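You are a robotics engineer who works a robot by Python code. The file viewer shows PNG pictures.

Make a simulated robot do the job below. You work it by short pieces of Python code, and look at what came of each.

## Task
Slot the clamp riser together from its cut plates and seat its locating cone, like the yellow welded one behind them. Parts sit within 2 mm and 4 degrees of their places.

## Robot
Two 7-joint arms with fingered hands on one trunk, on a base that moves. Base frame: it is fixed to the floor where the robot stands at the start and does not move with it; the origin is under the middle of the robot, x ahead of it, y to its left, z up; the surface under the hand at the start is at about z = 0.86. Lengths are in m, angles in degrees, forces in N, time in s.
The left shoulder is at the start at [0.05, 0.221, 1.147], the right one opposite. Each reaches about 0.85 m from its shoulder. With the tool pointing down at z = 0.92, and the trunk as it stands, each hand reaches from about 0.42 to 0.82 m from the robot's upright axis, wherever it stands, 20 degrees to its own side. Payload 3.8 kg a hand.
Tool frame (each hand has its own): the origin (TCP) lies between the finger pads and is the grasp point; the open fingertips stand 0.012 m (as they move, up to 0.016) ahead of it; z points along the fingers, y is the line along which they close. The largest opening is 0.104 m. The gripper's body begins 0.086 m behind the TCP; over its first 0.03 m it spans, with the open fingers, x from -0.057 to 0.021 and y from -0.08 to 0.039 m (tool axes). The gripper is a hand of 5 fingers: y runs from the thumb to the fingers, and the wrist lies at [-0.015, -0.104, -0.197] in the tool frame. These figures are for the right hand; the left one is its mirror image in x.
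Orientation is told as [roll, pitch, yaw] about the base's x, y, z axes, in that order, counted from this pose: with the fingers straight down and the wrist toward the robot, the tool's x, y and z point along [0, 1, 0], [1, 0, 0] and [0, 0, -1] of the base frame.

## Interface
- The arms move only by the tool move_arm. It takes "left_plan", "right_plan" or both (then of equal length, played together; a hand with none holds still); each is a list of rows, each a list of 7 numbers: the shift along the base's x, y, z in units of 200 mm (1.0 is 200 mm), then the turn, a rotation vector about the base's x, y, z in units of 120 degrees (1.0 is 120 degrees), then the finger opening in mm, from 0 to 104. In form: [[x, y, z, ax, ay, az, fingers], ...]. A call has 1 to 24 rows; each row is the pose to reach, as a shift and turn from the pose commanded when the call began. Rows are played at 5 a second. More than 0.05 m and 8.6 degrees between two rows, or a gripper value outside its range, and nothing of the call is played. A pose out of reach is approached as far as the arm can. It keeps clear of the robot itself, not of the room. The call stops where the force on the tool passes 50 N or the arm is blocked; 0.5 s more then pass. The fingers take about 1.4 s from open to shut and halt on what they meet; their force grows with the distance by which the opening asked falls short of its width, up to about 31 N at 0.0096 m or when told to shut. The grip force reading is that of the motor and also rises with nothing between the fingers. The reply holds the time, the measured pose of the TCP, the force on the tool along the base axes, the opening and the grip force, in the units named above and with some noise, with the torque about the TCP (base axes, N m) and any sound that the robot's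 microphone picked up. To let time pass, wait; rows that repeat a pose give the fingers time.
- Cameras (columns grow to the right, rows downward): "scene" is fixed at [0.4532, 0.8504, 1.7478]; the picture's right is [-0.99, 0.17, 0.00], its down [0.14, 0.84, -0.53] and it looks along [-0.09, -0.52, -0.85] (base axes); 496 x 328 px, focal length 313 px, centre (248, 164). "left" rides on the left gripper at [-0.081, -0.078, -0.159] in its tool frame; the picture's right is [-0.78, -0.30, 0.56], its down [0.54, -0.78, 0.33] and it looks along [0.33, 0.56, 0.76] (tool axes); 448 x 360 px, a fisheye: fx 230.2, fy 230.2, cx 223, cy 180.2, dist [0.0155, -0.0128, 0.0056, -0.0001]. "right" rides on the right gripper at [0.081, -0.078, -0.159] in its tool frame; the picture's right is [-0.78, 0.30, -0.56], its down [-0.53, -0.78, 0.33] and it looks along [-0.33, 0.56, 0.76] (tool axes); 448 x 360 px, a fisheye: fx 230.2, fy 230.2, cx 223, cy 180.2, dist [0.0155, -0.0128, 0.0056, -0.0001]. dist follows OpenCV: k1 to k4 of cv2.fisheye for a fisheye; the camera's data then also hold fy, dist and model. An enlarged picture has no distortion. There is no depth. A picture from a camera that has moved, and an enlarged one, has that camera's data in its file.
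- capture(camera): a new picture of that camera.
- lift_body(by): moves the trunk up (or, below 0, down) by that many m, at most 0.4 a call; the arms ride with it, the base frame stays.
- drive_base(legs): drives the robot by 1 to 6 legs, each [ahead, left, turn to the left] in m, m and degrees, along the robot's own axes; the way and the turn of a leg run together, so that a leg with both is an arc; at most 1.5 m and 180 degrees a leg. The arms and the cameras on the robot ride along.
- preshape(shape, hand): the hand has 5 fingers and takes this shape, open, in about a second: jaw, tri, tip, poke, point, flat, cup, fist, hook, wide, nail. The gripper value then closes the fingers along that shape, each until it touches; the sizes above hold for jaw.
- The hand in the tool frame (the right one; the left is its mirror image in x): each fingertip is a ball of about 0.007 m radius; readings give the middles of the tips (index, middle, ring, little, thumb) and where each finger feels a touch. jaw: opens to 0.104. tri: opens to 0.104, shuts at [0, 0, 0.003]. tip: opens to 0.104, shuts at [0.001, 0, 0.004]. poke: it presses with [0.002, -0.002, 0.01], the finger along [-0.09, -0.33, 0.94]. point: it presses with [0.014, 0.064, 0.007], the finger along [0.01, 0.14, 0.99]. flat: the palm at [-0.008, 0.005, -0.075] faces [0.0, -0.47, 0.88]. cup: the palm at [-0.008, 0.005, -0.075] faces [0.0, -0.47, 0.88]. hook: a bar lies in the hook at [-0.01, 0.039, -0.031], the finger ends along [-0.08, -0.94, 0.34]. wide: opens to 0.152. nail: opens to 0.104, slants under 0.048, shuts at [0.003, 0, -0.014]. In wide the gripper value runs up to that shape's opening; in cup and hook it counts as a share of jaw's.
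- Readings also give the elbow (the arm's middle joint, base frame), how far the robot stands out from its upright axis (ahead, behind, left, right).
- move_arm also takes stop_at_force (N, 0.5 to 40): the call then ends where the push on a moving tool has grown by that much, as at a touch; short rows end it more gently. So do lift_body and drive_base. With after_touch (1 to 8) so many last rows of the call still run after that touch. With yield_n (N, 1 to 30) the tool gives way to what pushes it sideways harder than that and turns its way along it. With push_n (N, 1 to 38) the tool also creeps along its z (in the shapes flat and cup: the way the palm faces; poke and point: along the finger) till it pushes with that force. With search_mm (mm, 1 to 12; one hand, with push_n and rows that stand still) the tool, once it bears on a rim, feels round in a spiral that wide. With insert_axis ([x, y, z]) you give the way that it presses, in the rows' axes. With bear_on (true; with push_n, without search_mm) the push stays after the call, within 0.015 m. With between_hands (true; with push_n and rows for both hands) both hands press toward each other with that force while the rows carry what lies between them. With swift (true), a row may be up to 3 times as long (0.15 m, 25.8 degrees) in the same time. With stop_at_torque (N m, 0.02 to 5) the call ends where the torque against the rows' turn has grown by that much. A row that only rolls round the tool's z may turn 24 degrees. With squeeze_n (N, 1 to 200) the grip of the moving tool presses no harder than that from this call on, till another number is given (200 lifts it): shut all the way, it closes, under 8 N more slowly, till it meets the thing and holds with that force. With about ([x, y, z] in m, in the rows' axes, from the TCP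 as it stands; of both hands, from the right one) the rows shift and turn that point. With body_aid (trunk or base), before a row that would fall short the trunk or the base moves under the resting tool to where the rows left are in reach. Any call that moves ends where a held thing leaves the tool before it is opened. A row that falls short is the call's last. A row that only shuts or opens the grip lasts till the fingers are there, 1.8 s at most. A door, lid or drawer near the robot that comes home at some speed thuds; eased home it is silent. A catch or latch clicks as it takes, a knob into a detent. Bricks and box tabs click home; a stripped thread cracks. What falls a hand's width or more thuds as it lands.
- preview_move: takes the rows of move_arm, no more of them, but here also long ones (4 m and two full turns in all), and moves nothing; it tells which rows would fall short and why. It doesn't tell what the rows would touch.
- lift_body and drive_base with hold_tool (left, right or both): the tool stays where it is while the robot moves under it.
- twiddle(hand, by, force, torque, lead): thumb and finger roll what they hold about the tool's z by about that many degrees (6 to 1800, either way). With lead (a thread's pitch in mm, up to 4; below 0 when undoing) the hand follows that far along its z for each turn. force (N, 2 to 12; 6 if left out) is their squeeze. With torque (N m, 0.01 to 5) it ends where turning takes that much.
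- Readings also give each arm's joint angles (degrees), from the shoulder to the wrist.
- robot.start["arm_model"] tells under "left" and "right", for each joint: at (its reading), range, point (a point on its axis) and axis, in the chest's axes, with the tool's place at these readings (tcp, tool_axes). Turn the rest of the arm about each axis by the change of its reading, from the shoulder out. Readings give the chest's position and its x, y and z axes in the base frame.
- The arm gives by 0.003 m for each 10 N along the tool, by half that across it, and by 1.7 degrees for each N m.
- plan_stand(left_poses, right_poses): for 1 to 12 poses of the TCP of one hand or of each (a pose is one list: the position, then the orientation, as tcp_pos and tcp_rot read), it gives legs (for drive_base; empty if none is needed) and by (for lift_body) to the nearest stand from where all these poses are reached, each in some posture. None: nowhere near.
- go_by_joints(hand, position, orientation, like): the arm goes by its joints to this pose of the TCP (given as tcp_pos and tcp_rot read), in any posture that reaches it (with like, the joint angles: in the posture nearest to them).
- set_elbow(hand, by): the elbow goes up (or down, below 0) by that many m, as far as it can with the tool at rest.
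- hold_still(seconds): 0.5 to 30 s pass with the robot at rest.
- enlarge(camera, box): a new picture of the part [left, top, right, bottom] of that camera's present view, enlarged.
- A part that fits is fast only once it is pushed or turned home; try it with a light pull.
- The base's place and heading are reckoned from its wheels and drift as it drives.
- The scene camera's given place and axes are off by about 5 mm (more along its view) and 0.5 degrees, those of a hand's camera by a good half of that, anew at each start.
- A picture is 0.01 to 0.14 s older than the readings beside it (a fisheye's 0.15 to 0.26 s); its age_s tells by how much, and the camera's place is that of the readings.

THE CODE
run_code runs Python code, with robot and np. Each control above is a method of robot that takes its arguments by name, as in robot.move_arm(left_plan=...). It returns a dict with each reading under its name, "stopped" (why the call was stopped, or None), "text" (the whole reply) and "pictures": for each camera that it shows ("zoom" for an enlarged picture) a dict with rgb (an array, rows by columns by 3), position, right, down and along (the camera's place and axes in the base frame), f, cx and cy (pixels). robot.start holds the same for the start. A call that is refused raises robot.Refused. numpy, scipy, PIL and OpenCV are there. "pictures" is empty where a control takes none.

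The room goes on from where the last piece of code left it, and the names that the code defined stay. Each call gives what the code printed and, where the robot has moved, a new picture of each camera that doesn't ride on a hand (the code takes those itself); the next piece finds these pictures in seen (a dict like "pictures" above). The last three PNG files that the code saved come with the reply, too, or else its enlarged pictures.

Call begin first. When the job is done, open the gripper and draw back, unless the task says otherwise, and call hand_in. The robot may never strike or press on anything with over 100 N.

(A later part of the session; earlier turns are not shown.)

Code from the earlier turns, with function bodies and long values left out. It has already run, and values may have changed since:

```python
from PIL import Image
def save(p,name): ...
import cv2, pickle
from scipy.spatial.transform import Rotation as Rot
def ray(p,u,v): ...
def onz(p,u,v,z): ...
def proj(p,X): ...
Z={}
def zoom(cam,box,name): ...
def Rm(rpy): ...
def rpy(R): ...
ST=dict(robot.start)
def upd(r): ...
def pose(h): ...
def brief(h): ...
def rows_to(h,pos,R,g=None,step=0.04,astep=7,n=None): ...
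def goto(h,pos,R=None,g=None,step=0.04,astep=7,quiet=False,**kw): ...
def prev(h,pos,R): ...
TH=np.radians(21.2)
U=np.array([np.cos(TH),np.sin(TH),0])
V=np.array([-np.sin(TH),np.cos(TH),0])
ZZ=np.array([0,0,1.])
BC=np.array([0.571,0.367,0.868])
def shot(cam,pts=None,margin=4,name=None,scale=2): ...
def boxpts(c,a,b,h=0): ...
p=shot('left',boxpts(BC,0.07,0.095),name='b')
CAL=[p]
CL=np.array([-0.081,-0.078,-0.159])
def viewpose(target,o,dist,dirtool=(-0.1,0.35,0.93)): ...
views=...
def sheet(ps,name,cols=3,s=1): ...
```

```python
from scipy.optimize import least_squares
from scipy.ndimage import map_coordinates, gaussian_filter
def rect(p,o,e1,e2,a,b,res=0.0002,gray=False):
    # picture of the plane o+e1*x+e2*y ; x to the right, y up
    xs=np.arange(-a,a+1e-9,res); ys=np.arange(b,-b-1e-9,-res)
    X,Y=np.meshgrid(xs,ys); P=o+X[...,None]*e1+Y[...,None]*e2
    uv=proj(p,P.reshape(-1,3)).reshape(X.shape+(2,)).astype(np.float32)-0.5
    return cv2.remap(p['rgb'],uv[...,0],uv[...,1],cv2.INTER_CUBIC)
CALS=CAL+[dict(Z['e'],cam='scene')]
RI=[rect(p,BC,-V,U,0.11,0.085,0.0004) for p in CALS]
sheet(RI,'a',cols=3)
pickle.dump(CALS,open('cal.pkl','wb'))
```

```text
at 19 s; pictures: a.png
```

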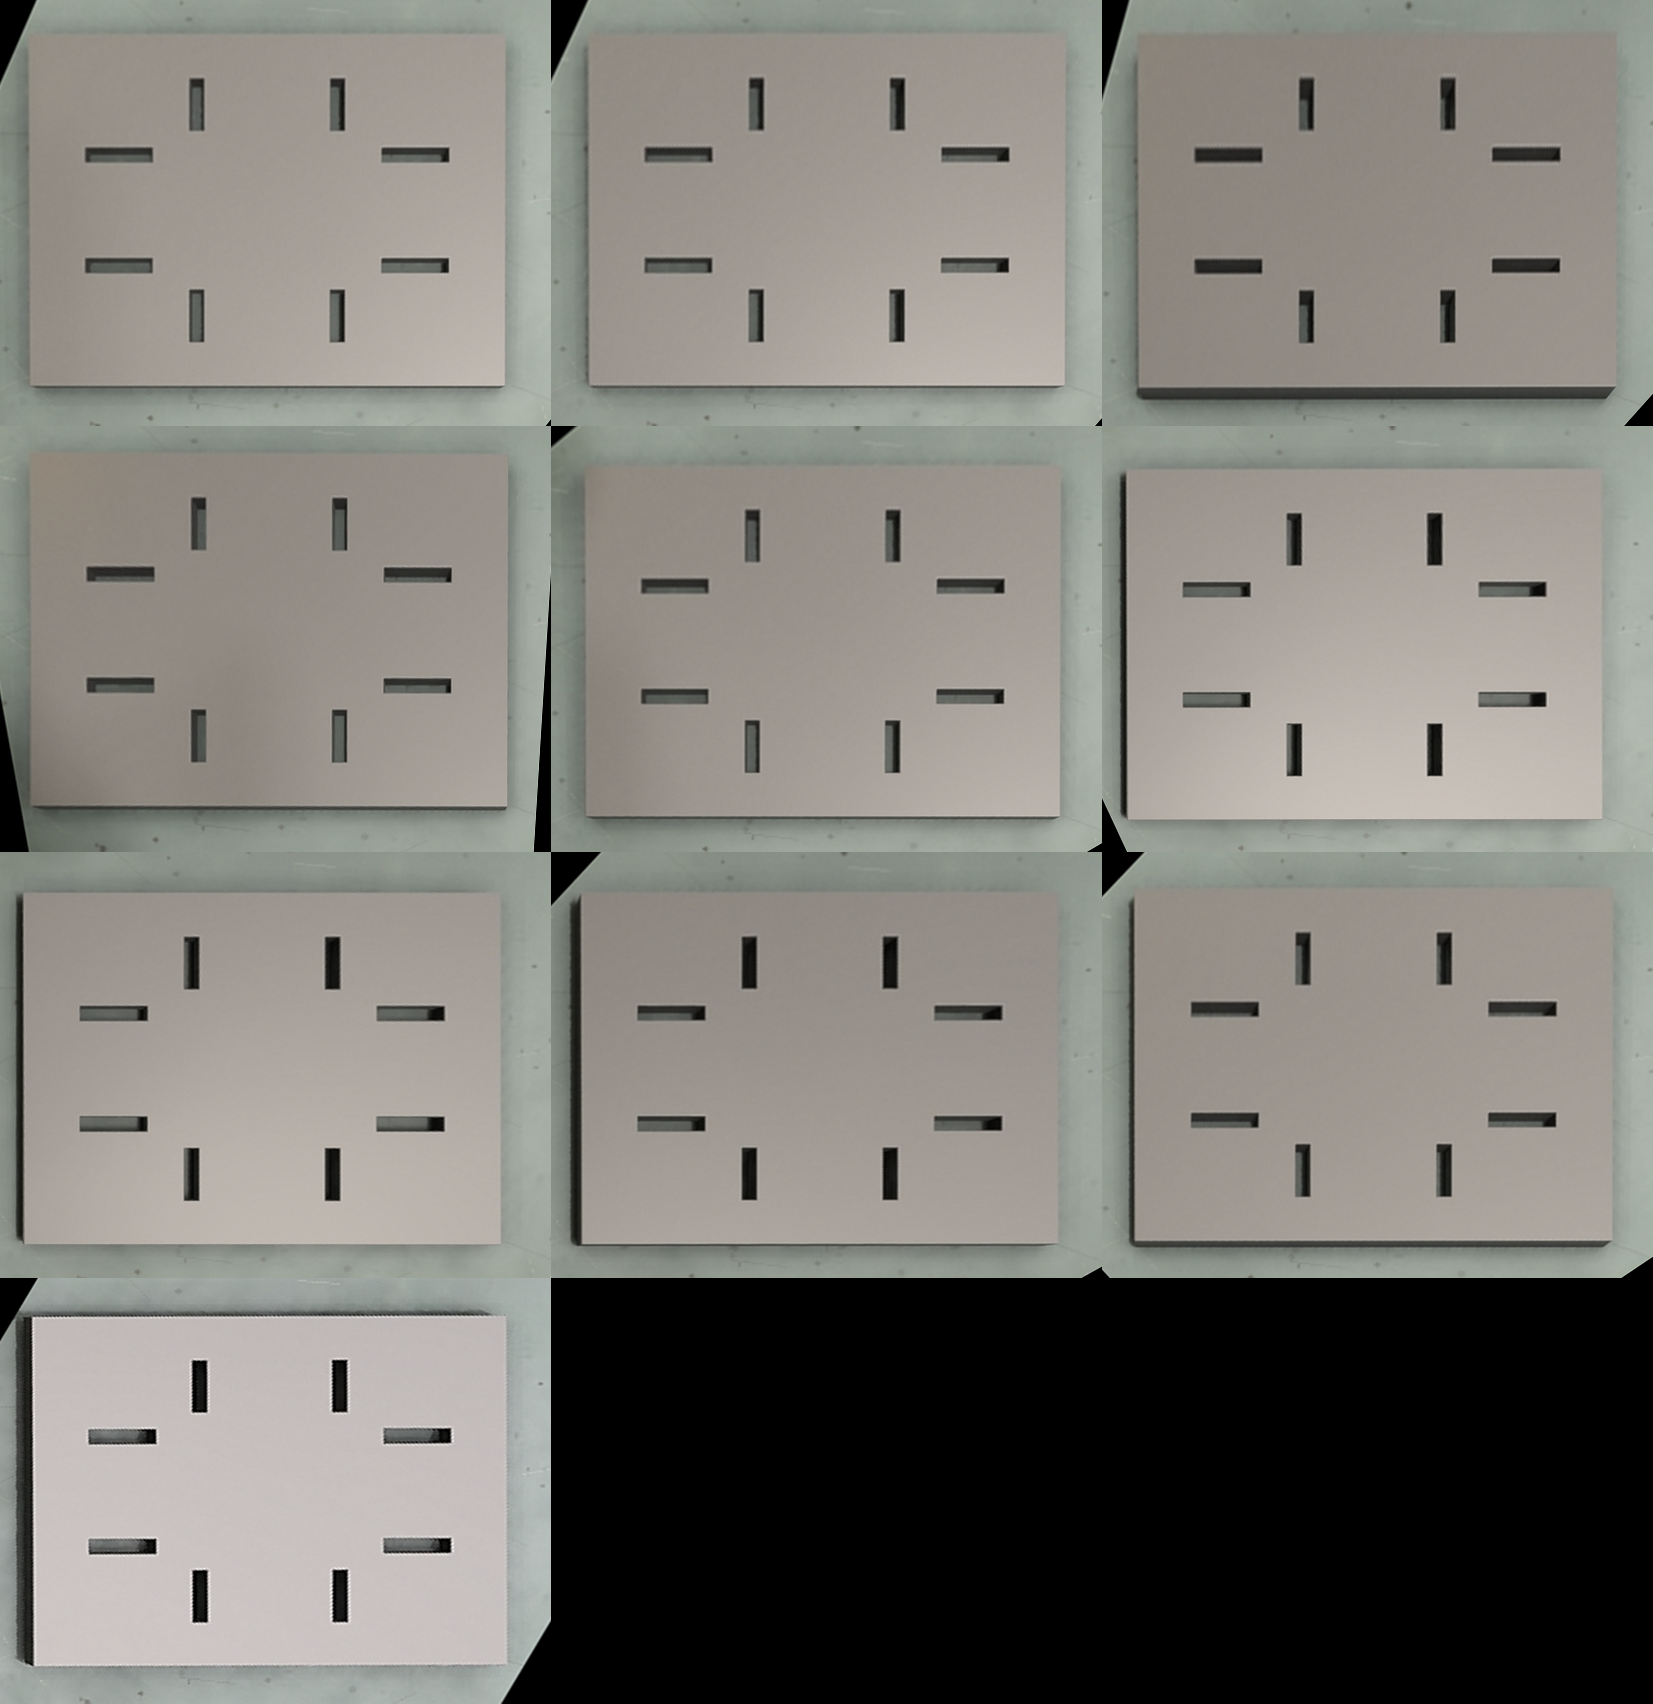

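```python
def slot_obs(p,o,e1,e2,nexp=8,a=0.11,b=0.085,res=0.0001):
    im=rect(p,o,e1,e2,a,b,res).astype(np.float32); g=im[...,0]
    bg=cv2.resize(cv2.medianBlur(cv2.resize(im[...,0].clip(0,255).astype(np.uint8),None,fx=0.125,fy=0.125,interpolation=cv2.INTER_AREA),31),(g.shape[1],g.shape[0]))
    m=(g<0.82*bg).astype(np.uint8); n,lab,st,cen=cv2.connectedComponentsWithStats(m)
    out=[]
    for i in range(1,n):
        x,y,w,h,A=st[i]
        if not(45<min(w,h)<80 and 150<max(w,h)<360 and A>0.8*w*h): continue
        def cross(pr):  # from outside (index 0) inward
            d=-np.gradient(gaussian_filter(pr,1.5)); k=np.argmax(d); lo=max(0,k-10); ww=np.clip(d[lo:k+11]-0.3*d[k],0,None)
            return (ww*np.arange(lo,lo+len(ww))).sum()/ww.sum()
        ys=slice(y+h//5,y+h-h//5); xs=slice(x+w//5,x+w-w//5)
        x0=x-15+cross(g[ys,x-15:x+10].mean(0)); x1=x+w+14-cross(g[ys,x+w-10:x+w+15].mean(0)[::-1])
        y0=y-15+cross(g[y-15:y+10,xs].mean(1)); y1=y+h+14-cross(g[y+h-10:y+h+15,xs].mean(1)[::-1])
        cx=(x0+x1)/2*res-a; cy=b-(y0+y1)/2*res
        out.append((cx,cy,(x1-x0)*res,(y1-y0)*res))
    return np.array(out)
SL=np.array([(su*0.022,sv*0.059) for su in(-1,1) for sv in(-1,1)]+[(su*0.042,sv*0.028) for su in(-1,1) for sv in(-1,1)])
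def base_obs(p,c=BC):
    s=slot_obs(p,c,-V,U); uv=np.stack([s[:,1],-s[:,0]],1); 
    off=uv.mean(0) if len(s)==8 else 0
    idx=[np.argmin(np.linalg.norm(SL-(q-off),axis=1)) for q in uv]
    px=proj(p,c+uv[:,:1]*U+uv[:,1:]*V)
    return idx,px,s
OBS=[]
for p in CALS:
    idx,px,s=base_obs(p); OBS.append((idx,px)); print(len(idx),np.sort(s[:,2:],1).mean(0)*1000,s[:,:2].mean(0)*1000)
CORR={'left':np.zeros(6),'right':np.zeros(6),'scene':np.zeros(6)}
def fix(p,c=None):
    c=CORR[p['cam']] if c is None else c
    A=np.stack([p['right'],p['down'],p['along']],1); u_,_,vt=np.linalg.svd(A); A=u_@vt
    A2=A@Rot.from_rotvec(c[3:]).as_matrix(); q=dict(p); q['position']=np.array(p['position'])+A@c[:3]
    q['right'],q['down'],q['along']=A2.T; return q
def slots3d(x):
    th=x[3]; u=np.array([np.cos(th),np.sin(th),0]); v=np.array([-np.sin(th),np.cos(th),0])
    d=x[4:8]; S=np.array([(su*d[0],sv*d[1]) for su in(-1,1) for sv in(-1,1)]+[(su*d[2],sv*d[3]) for su in(-1,1) for sv in(-1,1)])
    return x[:3]+S[:,:1]*u+S[:,1:]*v
def res(x,show=False):
    P=slots3d(x); r=[]
    for p,(idx,px) in zip(CALS,OBS):
        c=x[8:14] if p['cam']=='left' else x[14:20]
        q=fix(p,c); e=(proj(q,P[idx])-px)/p['f']*np.linalg.norm(q['position']-x[:3])*1000
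        if show: print(p['cam'],e.mean(0),e.std(0))
        m=e.mean(0); r+=list(((e-m)/0.04).ravel())+list(m/0.2)
    r+=list(x[8:11]/0.003)+list(x[11:14]/0.005)+list(x[14:17]/0.006)+list(x[17:20]/0.009)
    return np.array(r)
x0=np.r_[BC,TH,0.022,0.059,0.042,0.028,np.zeros(12)]
s=least_squares(res,x0,x_scale=0.001); res(s.x,True)
sd=np.sqrt(np.diag(np.linalg.inv(s.jac.T@s.jac)))
print(s.x*1000,np.degrees(s.x[3])); print(sd*1000, s.cost)
```

```text
8 [ 5.9885 24.0214] [-3.3824  1.0584]
8 [ 5.9916 24.0193] [0.0894 1.1889]
8 [ 5.8553 24.0457] [-0.132   1.0654]
8 [ 6.0024 24.0961] [-2.5754  3.5586]
8 [ 5.9708 23.9429] [-1.5819 -0.9401]
8 [ 6.0633 23.9934] [-5.2158 -2.2401]
8 [ 6.1207 24.0962] [-5.3789 -1.5055]
8 [ 5.9484 23.9656] [-2.6754 -1.3254]
8 [ 5.9874 24.0148] [-1.5944  0.1343]
8 [ 6.0425 23.918 ] [-2.2434 -0.0763]
left [ 1.5062 -0.5125] [0.2147 0.0981]
left [-1.5758  1.7212] [0.1591 0.1338]
left [-0.7908  1.8593] [0.1816 0.293 ]
left [0.5374 0.3044] [0.165  0.0676]
left [0.3538 0.4614] [0.0856 0.0468]
left [ 0.1061 -1.8993] [0.1102 0.1446]
left [ 0.5153 -1.7585] [0.0748 0.1322]
left [-0.9969 -1.4229] [0.0713 0.0921]
left [-0.0532  0.0654] [0.1116 0.1052]
scene [0.0007 0.0007] [0.0108 0.0342]
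[570.2937 372.7011 865.4255 373.7541  21.9041  58.8484  41.8621  27.9433  -0.3004   0.8559   5.8032  -5.7021  -0.9272  -0.8113  -1.0057   5.7001   2.5747
   1.3417   0.8295  -1.4226] 21.414532808845923
[0.0716 0.0705 0.1626 0.6958 0.0141 0.0338 0.0252 0.0167 0.1772 0.1177 0.1995 0.4121 0.425  0.5819 0.9679 1.002  0.743  0.992  1.0073 0.7434] 1171.9994378117876
at 19 s; pictures: none, as the robot has not moved
```

```python
for k in range(6):
    p=shot('left',boxpts(BC,0.07+0.004*(k//3),0.095+0.01*(k//3))); idx,px,s=base_obs(p)
    print(p['position'],p['along'],p['tcp'][0],rpy(p['tcp'][1]),s[:,:2].mean(0)*1000,px.mean(0),p['f'],p['cx'],p['cy'])
for p in CAL:
    t,R=p['tcp']; print(R.T@(p['position']-t),R.T@p['along'],R.T@p['right'],p['f'],p['cx'],p['cy'])
print(ST['text'])
```

```text
[0.3671 0.3685 1.2126] [ 0.556   0.3319 -0.762 ] [0.4443 0.4494 1.0514] [-0.1  0.   0.1] [-1.5936  0.1359] [184.2975 216.6821] 629.7 -38.5 287.4
[0.3671 0.3685 1.2126] [ 0.556   0.3319 -0.762 ] [0.4443 0.4494 1.0514] [-0.1  0.   0.1] [-1.5936  0.1334] [184.3005 216.684 ] 629.7 -38.5 287.4
[0.3671 0.3685 1.2126] [ 0.556   0.3319 -0.762 ] [0.4443 0.4494 1.0514] [-0.1  0.   0.1] [-1.5938  0.1351] [184.2983 216.6829] 629.7 -38.5 287.4
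[0.3671 0.3685 1.2126] [ 0.556   0.3319 -0.762 ] [0.4443 0.4494 1.0514] [-0.1  0.   0.1] [-1.5359  0.183 ] [180.389  215.5125] 582.2 -25.6 281.0
[0.3671 0.3685 1.2126] [ 0.556   0.3319 -0.762 ] [0.4443 0.4494 1.0514] [-0.1  0.   0.1] [-1.5363  0.1825] [180.3891 215.5133] 582.2 -25.6 281.0
[0.3671 0.3685 1.2126] [ 0.556   0.3319 -0.762 ] [0.4443 0.4494 1.0514] [-0.1  0.   0.1] [-1.5359  0.1821] [180.3899 215.5131] 582.2 -25.6 281.0
[-0.0808 -0.0773 -0.1605] [0.334  0.5574 0.7601] [-0.776  -0.2953  0.5575] 469.7 -41.4 143.3
[-0.0826 -0.0766 -0.1592] [0.3328 0.5567 0.7611] [-0.7765 -0.2962  0.5562] 339.5 -46.3 209.7
[-0.0829 -0.0773 -0.1614] [0.3335 0.5561 0.7612] [-0.7759 -0.2966  0.5566] 424.2 -74.6 237.2
[-0.0818 -0.0766 -0.1608] [0.3334 0.5561 0.7612] [-0.7771 -0.2949  0.5559] 514.2 -49.6 269.2
[-0.0815 -0.0773 -0.1604] [0.3348 0.5566 0.7603] [-0.7766 -0.2939  0.5572] 366.0 -63.9 207.2
[-0.0807 -0.0784 -0.1583] [0.3361 0.5545 0.7614] [-0.7741 -0.2978  0.5586] 476.9 -73.5 202.7
[-0.0803 -0.0772 -0.1599] [0.3349 0.5567 0.7602] [-0.7742 -0.2973  0.5588] 534.5 -44.8 311.7
[-0.0802 -0.0775 -0.1597] [0.3344 0.5543 0.7621] [-0.7766 -0.2961  0.5561] 500.2 -61.4 264.4
[-0.081  -0.0773 -0.1611] [0.3323 0.5566 0.7614] [-0.7773 -0.2957  0.5554] 629.7 -38.5 287.4
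2.53 times; it has an f, cx and cy of its own
at 19 s; pictures: 089_zoom.png, 091_zoom.png, 093_zoom.png
```

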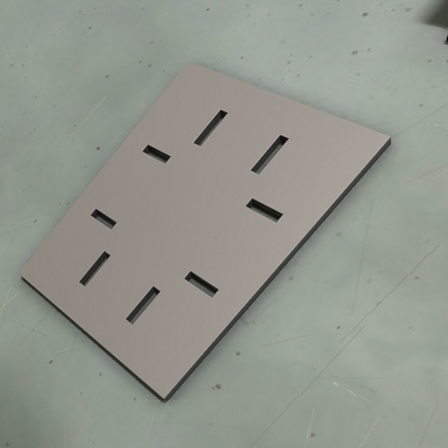

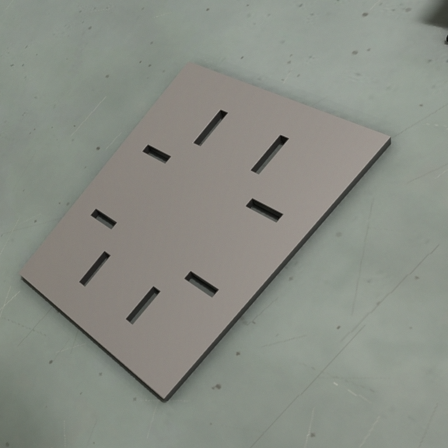

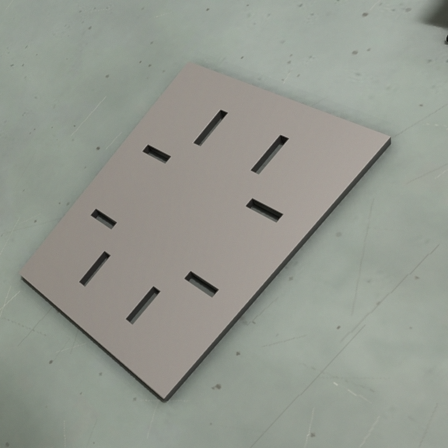

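```python
for k in range(8):
    r=upd(robot.hold_still(seconds=0.5))
    p=shot('left',boxpts(BC,0.07,0.095)); idx,px,s=base_obs(p)
    print(p['position'],p['along'],p['tcp'][0],rpy(p['tcp'][1]),s[:,:2].mean(0)*1000,px.mean(0)-[p['cx'],p['cy']],p['f'],ST['robot x, y, heading'],ST['chest position'])
print(r['text'])
sheet([p],'a')
```

```text
[0.3672 0.3686 1.2126] [ 0.556   0.3318 -0.7621] [0.4444 0.4495 1.0513] [-0.1  0.   0.1] [-1.6908  0.3408] [222.5392 -70.6567] 629.7 [-0.0011, -0.0008, 0.1] [0.0116, -0.0013, 1.1515]
[0.3672 0.3686 1.2126] [ 0.556   0.3318 -0.7621] [0.4444 0.4495 1.0513] [-0.1  0.   0.1] [-1.7747  0.3179] [222.4753 -70.5866] 629.7 [-0.0011, -0.0008, 0.1] [0.0116, -0.0013, 1.1515]
[0.3672 0.3686 1.2126] [ 0.556   0.3317 -0.7621] [0.4444 0.4496 1.0513] [-0.1  0.   0.1] [-1.7171  0.3136] [222.4864 -70.601 ] 629.7 [-0.0011, -0.0008, 0.1] [0.0116, -0.0013, 1.1515]
[0.3672 0.3687 1.2126] [ 0.556   0.3317 -0.7622] [0.4444 0.4496 1.0513] [-0.1  0.   0.1] [-1.7927  0.3503] [222.4845 -70.6181] 629.7 [-0.0011, -0.0008, 0.1] [0.0116, -0.0013, 1.1515]
[0.3672 0.3686 1.2126] [ 0.5559  0.3317 -0.7622] [0.4444 0.4496 1.0513] [-0.1  0.   0.1] [-1.7002  0.323 ] [222.4846 -70.628 ] 629.7 [-0.0011, -0.0008, 0.1] [0.0116, -0.0013, 1.1515]
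[0.3672 0.3686 1.2126] [ 0.5559  0.3317 -0.7622] [0.4444 0.4496 1.0513] [-0.1  0.   0.1] [-1.7018  0.3304] [222.4729 -70.6317] 629.7 [-0.0011, -0.0008, 0.1] [0.0116, -0.0013, 1.1515]
[0.3672 0.3686 1.2126] [ 0.556   0.3317 -0.7621] [0.4444 0.4496 1.0513] [-0.1  0.   0.1] [-1.7192  0.3095] [222.4894 -70.5952] 629.7 [-0.0011, -0.0008, 0.1] [0.0116, -0.0013, 1.1515]
[0.3672 0.3686 1.2126] [ 0.556   0.3317 -0.7621] [0.4444 0.4496 1.0513] [-0.1  0.   0.1] [-1.7123  0.3165] [222.4875 -70.6097] 629.7 [-0.0011, -0.0008, 0.1] [0.0116, -0.0013, 1.1515]
t: 22.7
left_tcp_pos: [0.4444, 0.4496, 1.0513]
left_tcp_rot: [-0.1, 0.0, 0.1]
left_ft_force: [-0.4, 0.5, 0.9]
left_mean force: [-0.1, 0.09, -0.34]
left_ft_torque: [0.05, -0.01, -0.06]
left_finger_gap: 0.1037
left_gripper_force: 0.0
left_shape: jaw
left_fingertips: [[-0.0066, 0.0573, 0.0029], [0.0108, 0.0587, 0.0041], [0.0277, 0.0602, -0.0005], [0.0429, 0.0573, -0.019], [-0.0005, -0.0585, 0.0018]]
left_joint angles: [-20.6, 77.8, 53.6, 113.3, 80.4, -80.4, 13.7]
left_elbow: [0.0509, 0.5112, 1.1063]
right_tcp_pos: [0.4668, 0.0403, 1.0918]
right_tcp_rot: [-0.1, 0.0, 0.0]
right_ft_force: [-0.1, 0.4, 0.0]
right_mean force: [-0.15, -0.21, 0.2]
right_ft_torque: [-0.02, 0.02, 0.01]
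right_finger_gap: 0.1035
right_gripper_force: 0.0
right_shape: jaw
right_fingertips: [[0.0062, 0.0573, 0.003], [-0.0105, 0.0585, 0.004], [-0.0281, 0.0585, 0.0], [-0.0437, 0.0571, -0.019], [0.0002, -0.0591, 0.0016]]
right_joint angles: [97.6, 15.8, -65.5, 106.0, -123.1, 109.4, -103.6]
right_elbow: [0.3384, -0.2738, 1.1579]
trunk travel left (down, up): [-0.225, 0.231]
robot x, y, heading: [-0.0011, -0.0008, 0.1]
stands out: [0.542, 0.316, 0.574, 0.337]
chest position: [0.0116, -0.0013, 1.1515]
chest axes: [[0.9898, 0.0, -0.1422], [0.0, 1.0, -0.0001], [0.1422, 0.0001, 0.9898]]
at 23 s; pictures: scene, a.png
```

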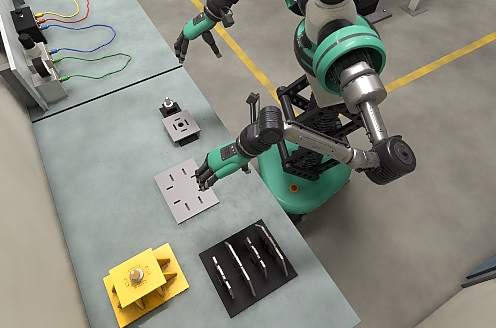

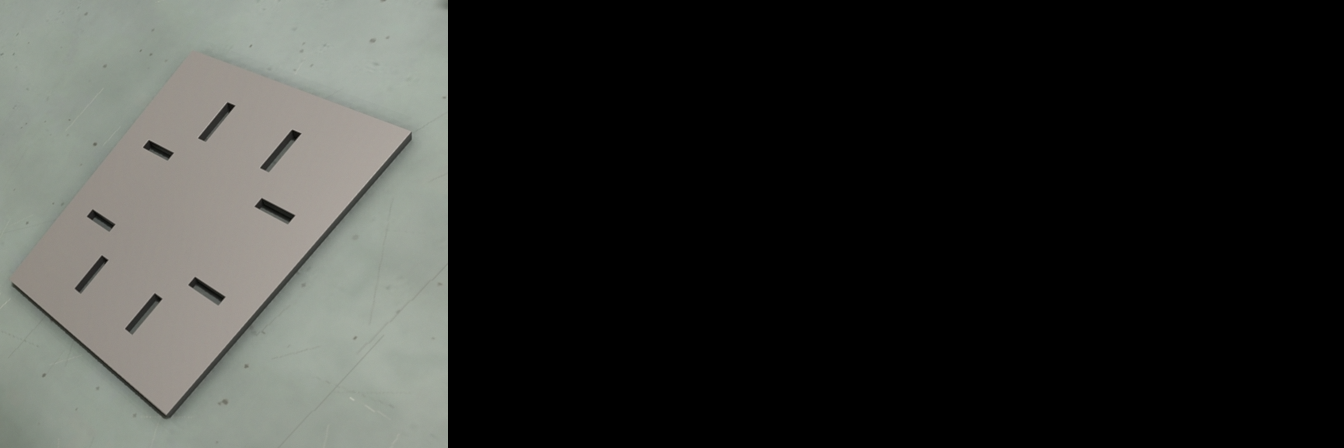

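```python
t,R=CAL[-1]['tcp']; A0=R.T@np.stack([CAL[-1]['right'],CAL[-1]['down'],CAL[-1]['along']],1)
def fromtcp(p,c):
    t,R=p['tcp']; q=dict(p); q['position']=t+R@CL; q['right'],q['down'],q['along']=(R@A0).T; return fix(q,c)
def res2(x,show=False):
    P=slots3d(x); r=[]
    for p,(idx,px) in zip(CALS,OBS):
        q=fromtcp(p,x[8:14]) if p['cam']=='left' else fix(p,x[14:20])
        e=(proj(q,P[idx])-px)/p['f']*np.linalg.norm(q['position']-x[:3])*1000
        if show: print(p['cam'],e.mean(0),e.std(0))
        m=e.mean(0); r+=list(((e-m)/0.06).ravel())+list(m/0.4)
    r+=list(x[8:11]/0.003)+list(x[11:14]/0.005)+list(x[14:17]/0.006)+list(x[17:20]/0.009)
    return np.array(r)
s=least_squares(res2,x0,x_scale=0.001); res2(s.x,True)
print(s.x*1000,np.degrees(s.x[3]),s.cost)
# per-view PnP against nominal plate
xn=np.r_[0.5703,0.3700,0.866,np.radians(21.3),0.022,0.059,0.042,0.028]
for p,(idx,px) in zip(CALS,OBS):
    P=slots3d(xn)
    f=lambda c:(proj(fix(p,c),P[idx])-px).ravel()
    ss=least_squares(f,np.zeros(6),x_scale=0.001); q=fix(p,ss.x)
    A=np.stack([p['right'],p['down'],p['along']],1)
    print('cam',ss.x[:3]*1000,np.degrees(ss.x[3:]),'world',(q['position']-p['position'])*1000,np.degrees(A@ss.x[3:]),'rms',np.std(ss.fun).round(3))
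```

```text
left [0.147  0.1952] [0.1287 0.0471]
left [-0.0751  1.0143] [0.0645 0.1241]
left [-0.6556 -0.981 ] [0.0889 0.0542]
left [-1.1289  0.0485] [0.1023 0.1097]
left [-0.7848  0.868 ] [0.0389 0.0919]
left [1.2959 0.6304] [0.0645 0.1357]
left [ 0.3527 -1.7461] [0.0755 0.0583]
left [ 0.2357 -0.4892] [0.0779 0.0862]
left [-0.1935 -0.9194] [0.0649 0.0736]
scene [-0.0056 -0.001 ] [0.0126 0.0327]
[568.3079 371.7617 871.0567 370.6836  21.7598  58.5011  41.5889  27.7788  -3.1919  -1.4808   2.047   -6.6415   1.1794   3.2043  -1.2028   3.4377   4.576
   2.0771   1.8142   1.4732] 21.238608474557537 191.69489455902635
cam [ 2.4406 -1.2244  2.5937] [-0.3853 -0.0459  0.0844] world [ 2.1604 -0.9762 -2.9263] [0.0758 0.3529 0.1656] rms 0.034
cam [0.1184 0.9181 3.2497] [-0.3863 -0.0962  0.0956] world [ 0.4637  1.7621 -2.8456] [0.1264 0.3483 0.1742] rms 0.047
cam [0.9073 1.4207 3.7932] [-0.2279 -0.1009  0.1307] world [ 1.4192  1.9459 -3.3807] [0.1126 0.2217 0.1318] rms 0.042
cam [1.0937 1.2745 2.4959] [-0.4229 -0.033   0.0251] world [-0.5076  0.4564 -2.9298] [-0.1655  0.3174  0.2289] rms 0.05
cam [ 0.2693 -1.0362  3.2484] [-0.3625  0.0309  0.0999] world [ 2.5401  0.8999 -2.1064] [0.1369 0.2912 0.197 ] rms 0.041
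cam [-0.1742 -2.6038  4.1736] [-0.163   0.0499  0.0243] world [ 4.0266 -1.7224 -2.2468] [0.0892 0.1364 0.0554] rms 0.058
cam [ 0.067  -2.622   4.7243] [-0.1845 -0.0228 -0.0418] world [ 2.9799 -2.8279 -3.5102] [0.134  0.0305 0.1319] rms 0.077
cam [ 0.3391 -0.9817  4.0952] [-0.1705 -0.0272 -0.0013] world [ 2.918  -0.1791 -3.0501] [0.0708 0.1403 0.0714] rms 0.061
cam [ 1.6507 -0.5691  4.2615] [-0.2773 -0.1005  0.0361] world [ 2.326  -0.1738 -3.971 ] [0.1799 0.1744 0.1598] rms 0.051
cam [-2.8111  1.8658 -0.2176] [ 0.0049  0.1696 -0.0124] world [ 3.0576  1.2014 -0.7993] [ 0.0206  0.1493 -0.0789] rms 0.044
at 23 s; pictures: none, as the robot has not moved
```

```python
CORR['left']=np.r_[0.0006,-0.0004,0.0035,np.radians([-0.29,-0.04,0.05])]
CORR['scene']=np.r_[-0.0028,0.0019,-0.0002,np.radians([0.005,0.17,-0.012])]
def uvz(u,v,z): return u*U+v*V+z*ZZ
def touv(X): X=np.array(X); return np.stack([X@U,X@V,X@ZZ],-1)
RC=np.array([0.417,0.632,0.865]); print(touv(RC))
for o in [[0,0,21],[0,-15,21],[0,-25,21]]:
    P=viewpose(RC+[0,0,0.03],o,0.33,(-0.1,0.5,0.85)); print(o,P,touv(P),prev('left',P,o).split('\n')[0])
```

```text
[0.6173 0.4384 0.865 ]
[0, 0, 21] [0.2935 0.707  1.019 ] [0.5293 0.553  1.019 ] every row is in reach
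[0, -15, 21] [0.2663 0.6966 0.9919] [0.5002 0.5531 0.9919] every row is in reach
[0, -25, 21] [0.2523 0.6912 0.97  ] [0.4852 0.5532 0.97  ] every row is in reach
at 23 s; pictures: scene
```

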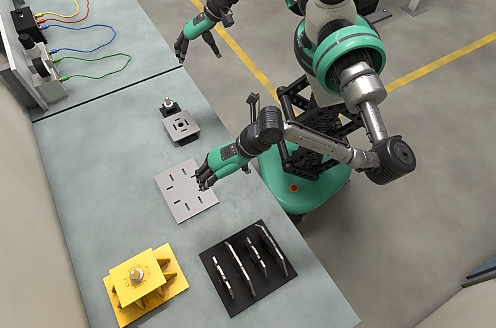

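```python
goto('left',uvz(0.50,0.553,1.02),[0,-10,21]); upd(robot.hold_still(seconds=0.5))
shot('left',None,name='a')
RK=[shot('left',boxpts(RC,0.08,0.085,0.07),name='b')]
shot('left',boxpts(uvz(0.545,0.4384,0.87),0.003,0.08,0.07),name='c')
RK.append(Z['c'])
```

```text
left t 25.0 pos [0.2666, 0.6955, 1.0222] rot [0.0, -9.9, 20.7] F [-0.1, 0.0, 0.3] T [0.02, 0.01, 0.0] gap 0.1037 gf 0.1 stopped None
at 25 s; pictures: scene, a.png, b.png, c.png
```

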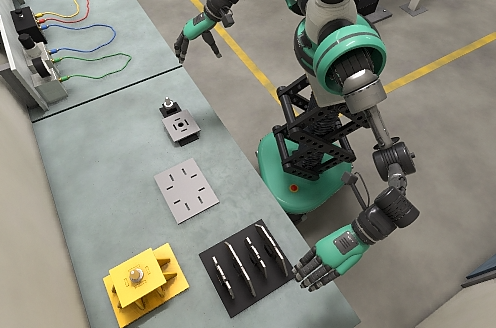

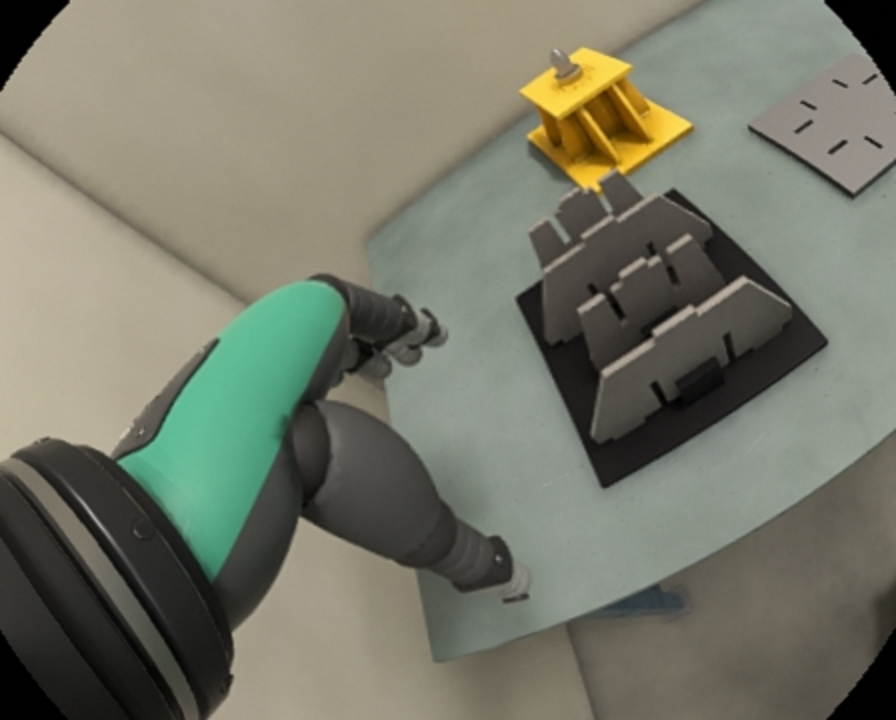

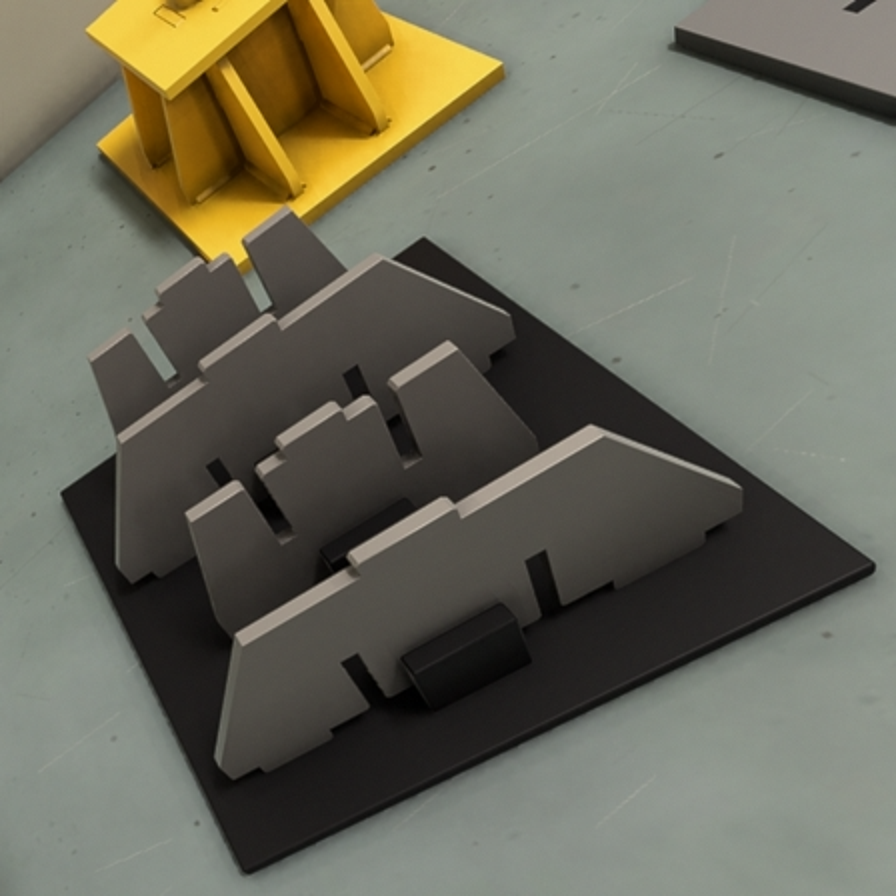

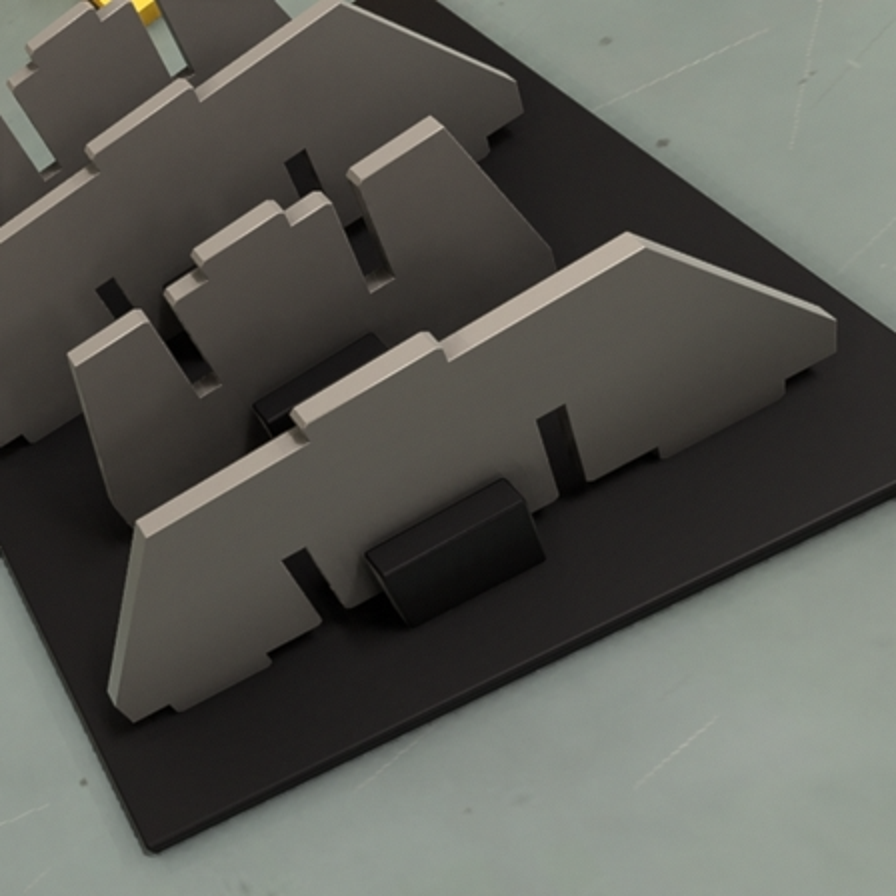

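```python
RK.append(shot('scene',boxpts(RC,0.08,0.085,0.07),margin=1,name='c'))
goto('left',uvz(0.565,0.54,1.01),[0,0,21]); upd(robot.hold_still(seconds=0.5))
RK.append(shot('left',boxpts(uvz(0.59,0.4384,0.87),0.003,0.065,0.07),name='a'))
goto('left',uvz(0.635,0.54,1.01),[0,0,21]); upd(robot.hold_still(seconds=0.5))
RK.append(shot('left',boxpts(uvz(0.68,0.4384,0.87),0.003,0.065,0.07),name='b'))
RK.append(shot('left',boxpts(RC,0.08,0.085,0.07)))
```

```text
left t 26.3 pos [0.3331, 0.7085, 1.0111] rot [-0.1, -0.2, 21.0] F [-0.6, 0.1, 0.6] T [0.03, -0.01, -0.01] gap 0.1038 gf 0.1 stopped None
left t 27.7 pos [0.3959, 0.7335, 1.0097] rot [-0.1, 0.7, 21.3] F [0.1, -0.2, -1.0] T [0.03, -0.01, -0.04] gap 0.1038 gf 0.0 stopped None
at 28 s; pictures: scene, c.png, a.png, b.png
```

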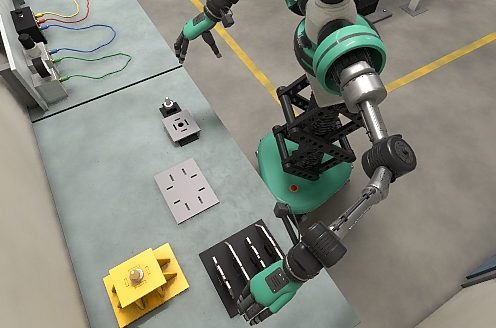

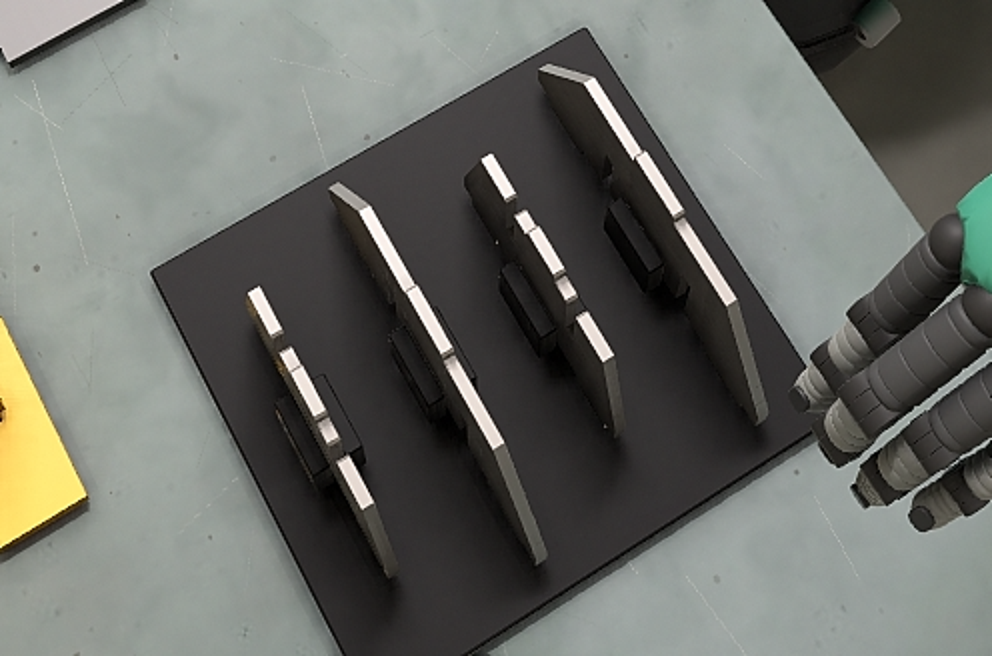

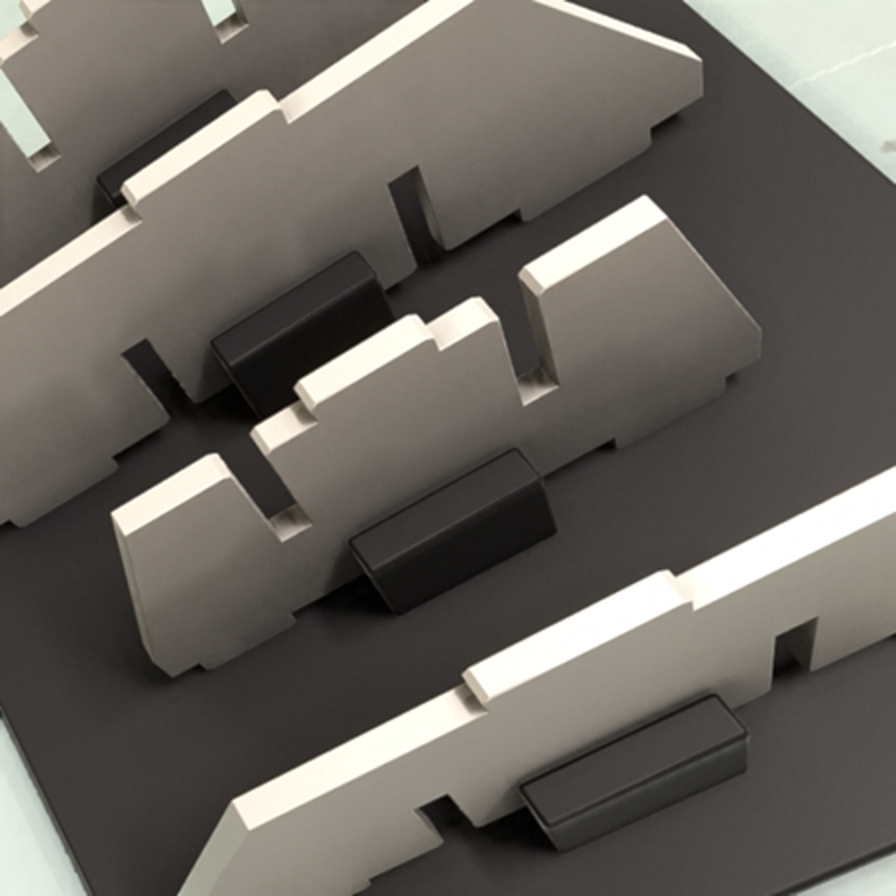

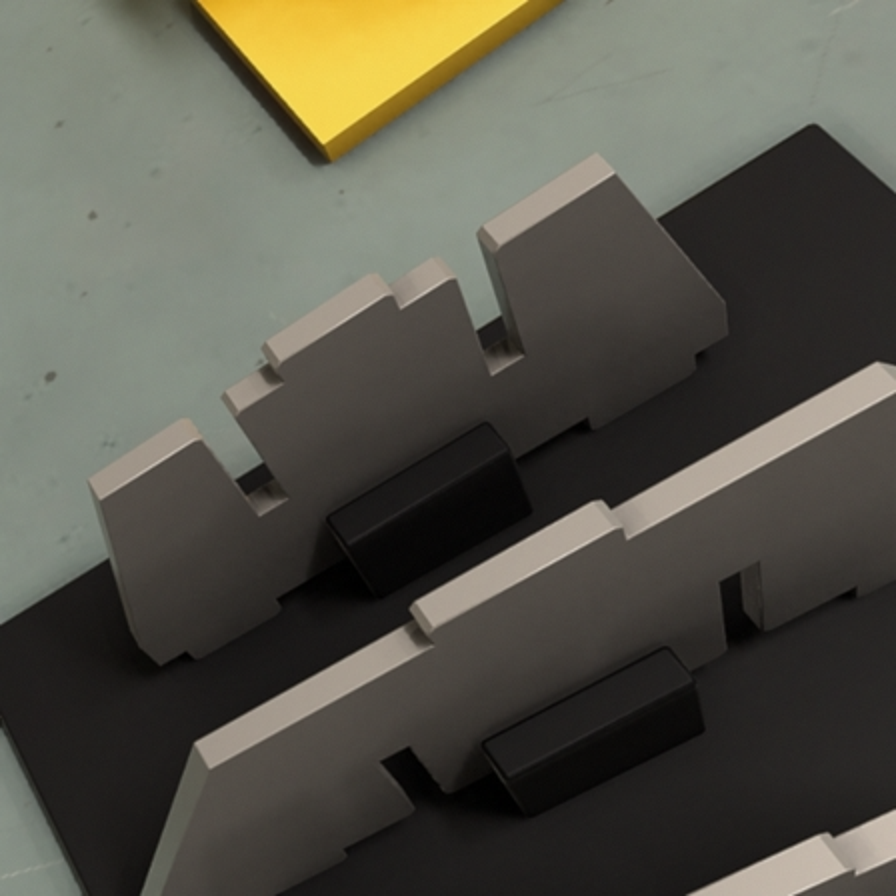

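```python
def tri(*obs):
    A=np.zeros((3,3)); b=np.zeros(3); L=[]
    for p,(u,v) in obs:
        q=fix(p); d=ray(q,u/2,v/2); M=np.eye(3)-np.outer(d,d); A+=M; b+=M@q['position']; L.append((M,q['position']))
    X=np.linalg.solve(A,b); return X,[round(np.linalg.norm(M@(X-o))*1000,1) for M,o in L]
for nm,o in dict(A1=[(RK[2],(596,77)),(RK[1],(648,247))],A2=[(RK[2],(738,302)),(RK[1],(147,539)),(RK[3],(247,829))],
   B1=[(RK[2],(493,153)),(RK[1],(445,128)),(RK[3],(666,216))],B2=[(RK[2],(613,356)),(RK[1],(78,368)),(RK[3],(126,538))],
   C1=[(RK[2],(371,204)),(RK[0],(394,263))],C2=[(RK[2],(505,444)),(RK[4],(211,770)),(RK[0],(122,444))],
   D1=[(RK[2],(260,286)),(RK[4],(616,172))],D2=[(RK[2],(374,503)),(RK[4],(100,501))]).items():
    X,e=tri(*o); print(nm,touv(X),e)
```

```text
A1 [0.5413 0.3915 0.9434] [np.float64(0.2), np.float64(0.2)]
A2 [0.5434 0.4909 0.9419] [np.float64(1.0), np.float64(0.5), np.float64(1.0)]
B1 [0.5918 0.397  0.9433] [np.float64(0.4), np.float64(0.8), np.float64(1.1)]
B2 [0.593  0.4841 0.9416] [np.float64(0.4), np.float64(0.5), np.float64(0.6)]
C1 [0.6405 0.3885 0.9388] [np.float64(0.5), np.float64(0.5)]
C2 [0.6426 0.4899 0.9416] [np.float64(0.5), np.float64(0.3), np.float64(0.2)]
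D1 [0.6913 0.3962 0.9433] [np.float64(0.0), np.float64(0.0)]
D2 [0.6923 0.4836 0.9421] [np.float64(0.2), np.float64(0.2)]
at 28 s; pictures: none, as the robot has not moved
```

```python
from PIL import ImageDraw
def grid(im,a,b,res,step=0.01):
    im=Image.fromarray(im); d=ImageDraw.Draw(im)
    for x in np.arange(-np.floor(a/step)*step,a+1e-9,step):
        X=(x+a)/res; d.line([(X,0),(X,8)],fill=(255,0,0)); d.text((X-6,9),'%d'%round(x*1000),fill=(255,255,0))
        for y in np.arange(-np.floor(b/step)*step,b+1e-9,step):
            Y=(b-y)/res; d.ellipse([X-1,Y-1,X+1,Y+1],fill=(255,0,0))
    for y in np.arange(-np.floor(b/step)*step,b+1e-9,step):
        Y=(b-y)/res; d.text((2,Y-5),'%d'%round(y*1000),fill=(255,255,0))
    return np.array(im)
def gam(im,g=0.6): return (255*(im/255.)**g).astype(np.uint8)
e=(V+0.016*U); e/=np.linalg.norm(e)
a=rect(fix(RK[1]),uvz(0.5422,0.440,0.91),-e,ZZ,0.085,0.05,0.000125)
Image.fromarray(grid(gam(a),0.085,0.05,0.000125)).save('a.png')
a=rect(fix(RK[3]),uvz(0.5924,0.440,0.91),-e,ZZ,0.085,0.05,0.000125)
Image.fromarray(grid(gam(a),0.085,0.05,0.000125)).save('b.png')
a=rect(fix(RK[4]),uvz(0.6918,0.440,0.91),-e,ZZ,0.085,0.05,0.000125)
Image.fromarray(grid(gam(a),0.085,0.05,0.000125)).save('c.png')
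```

```text
at 28 s; pictures: a.png, b.png, c.png
```

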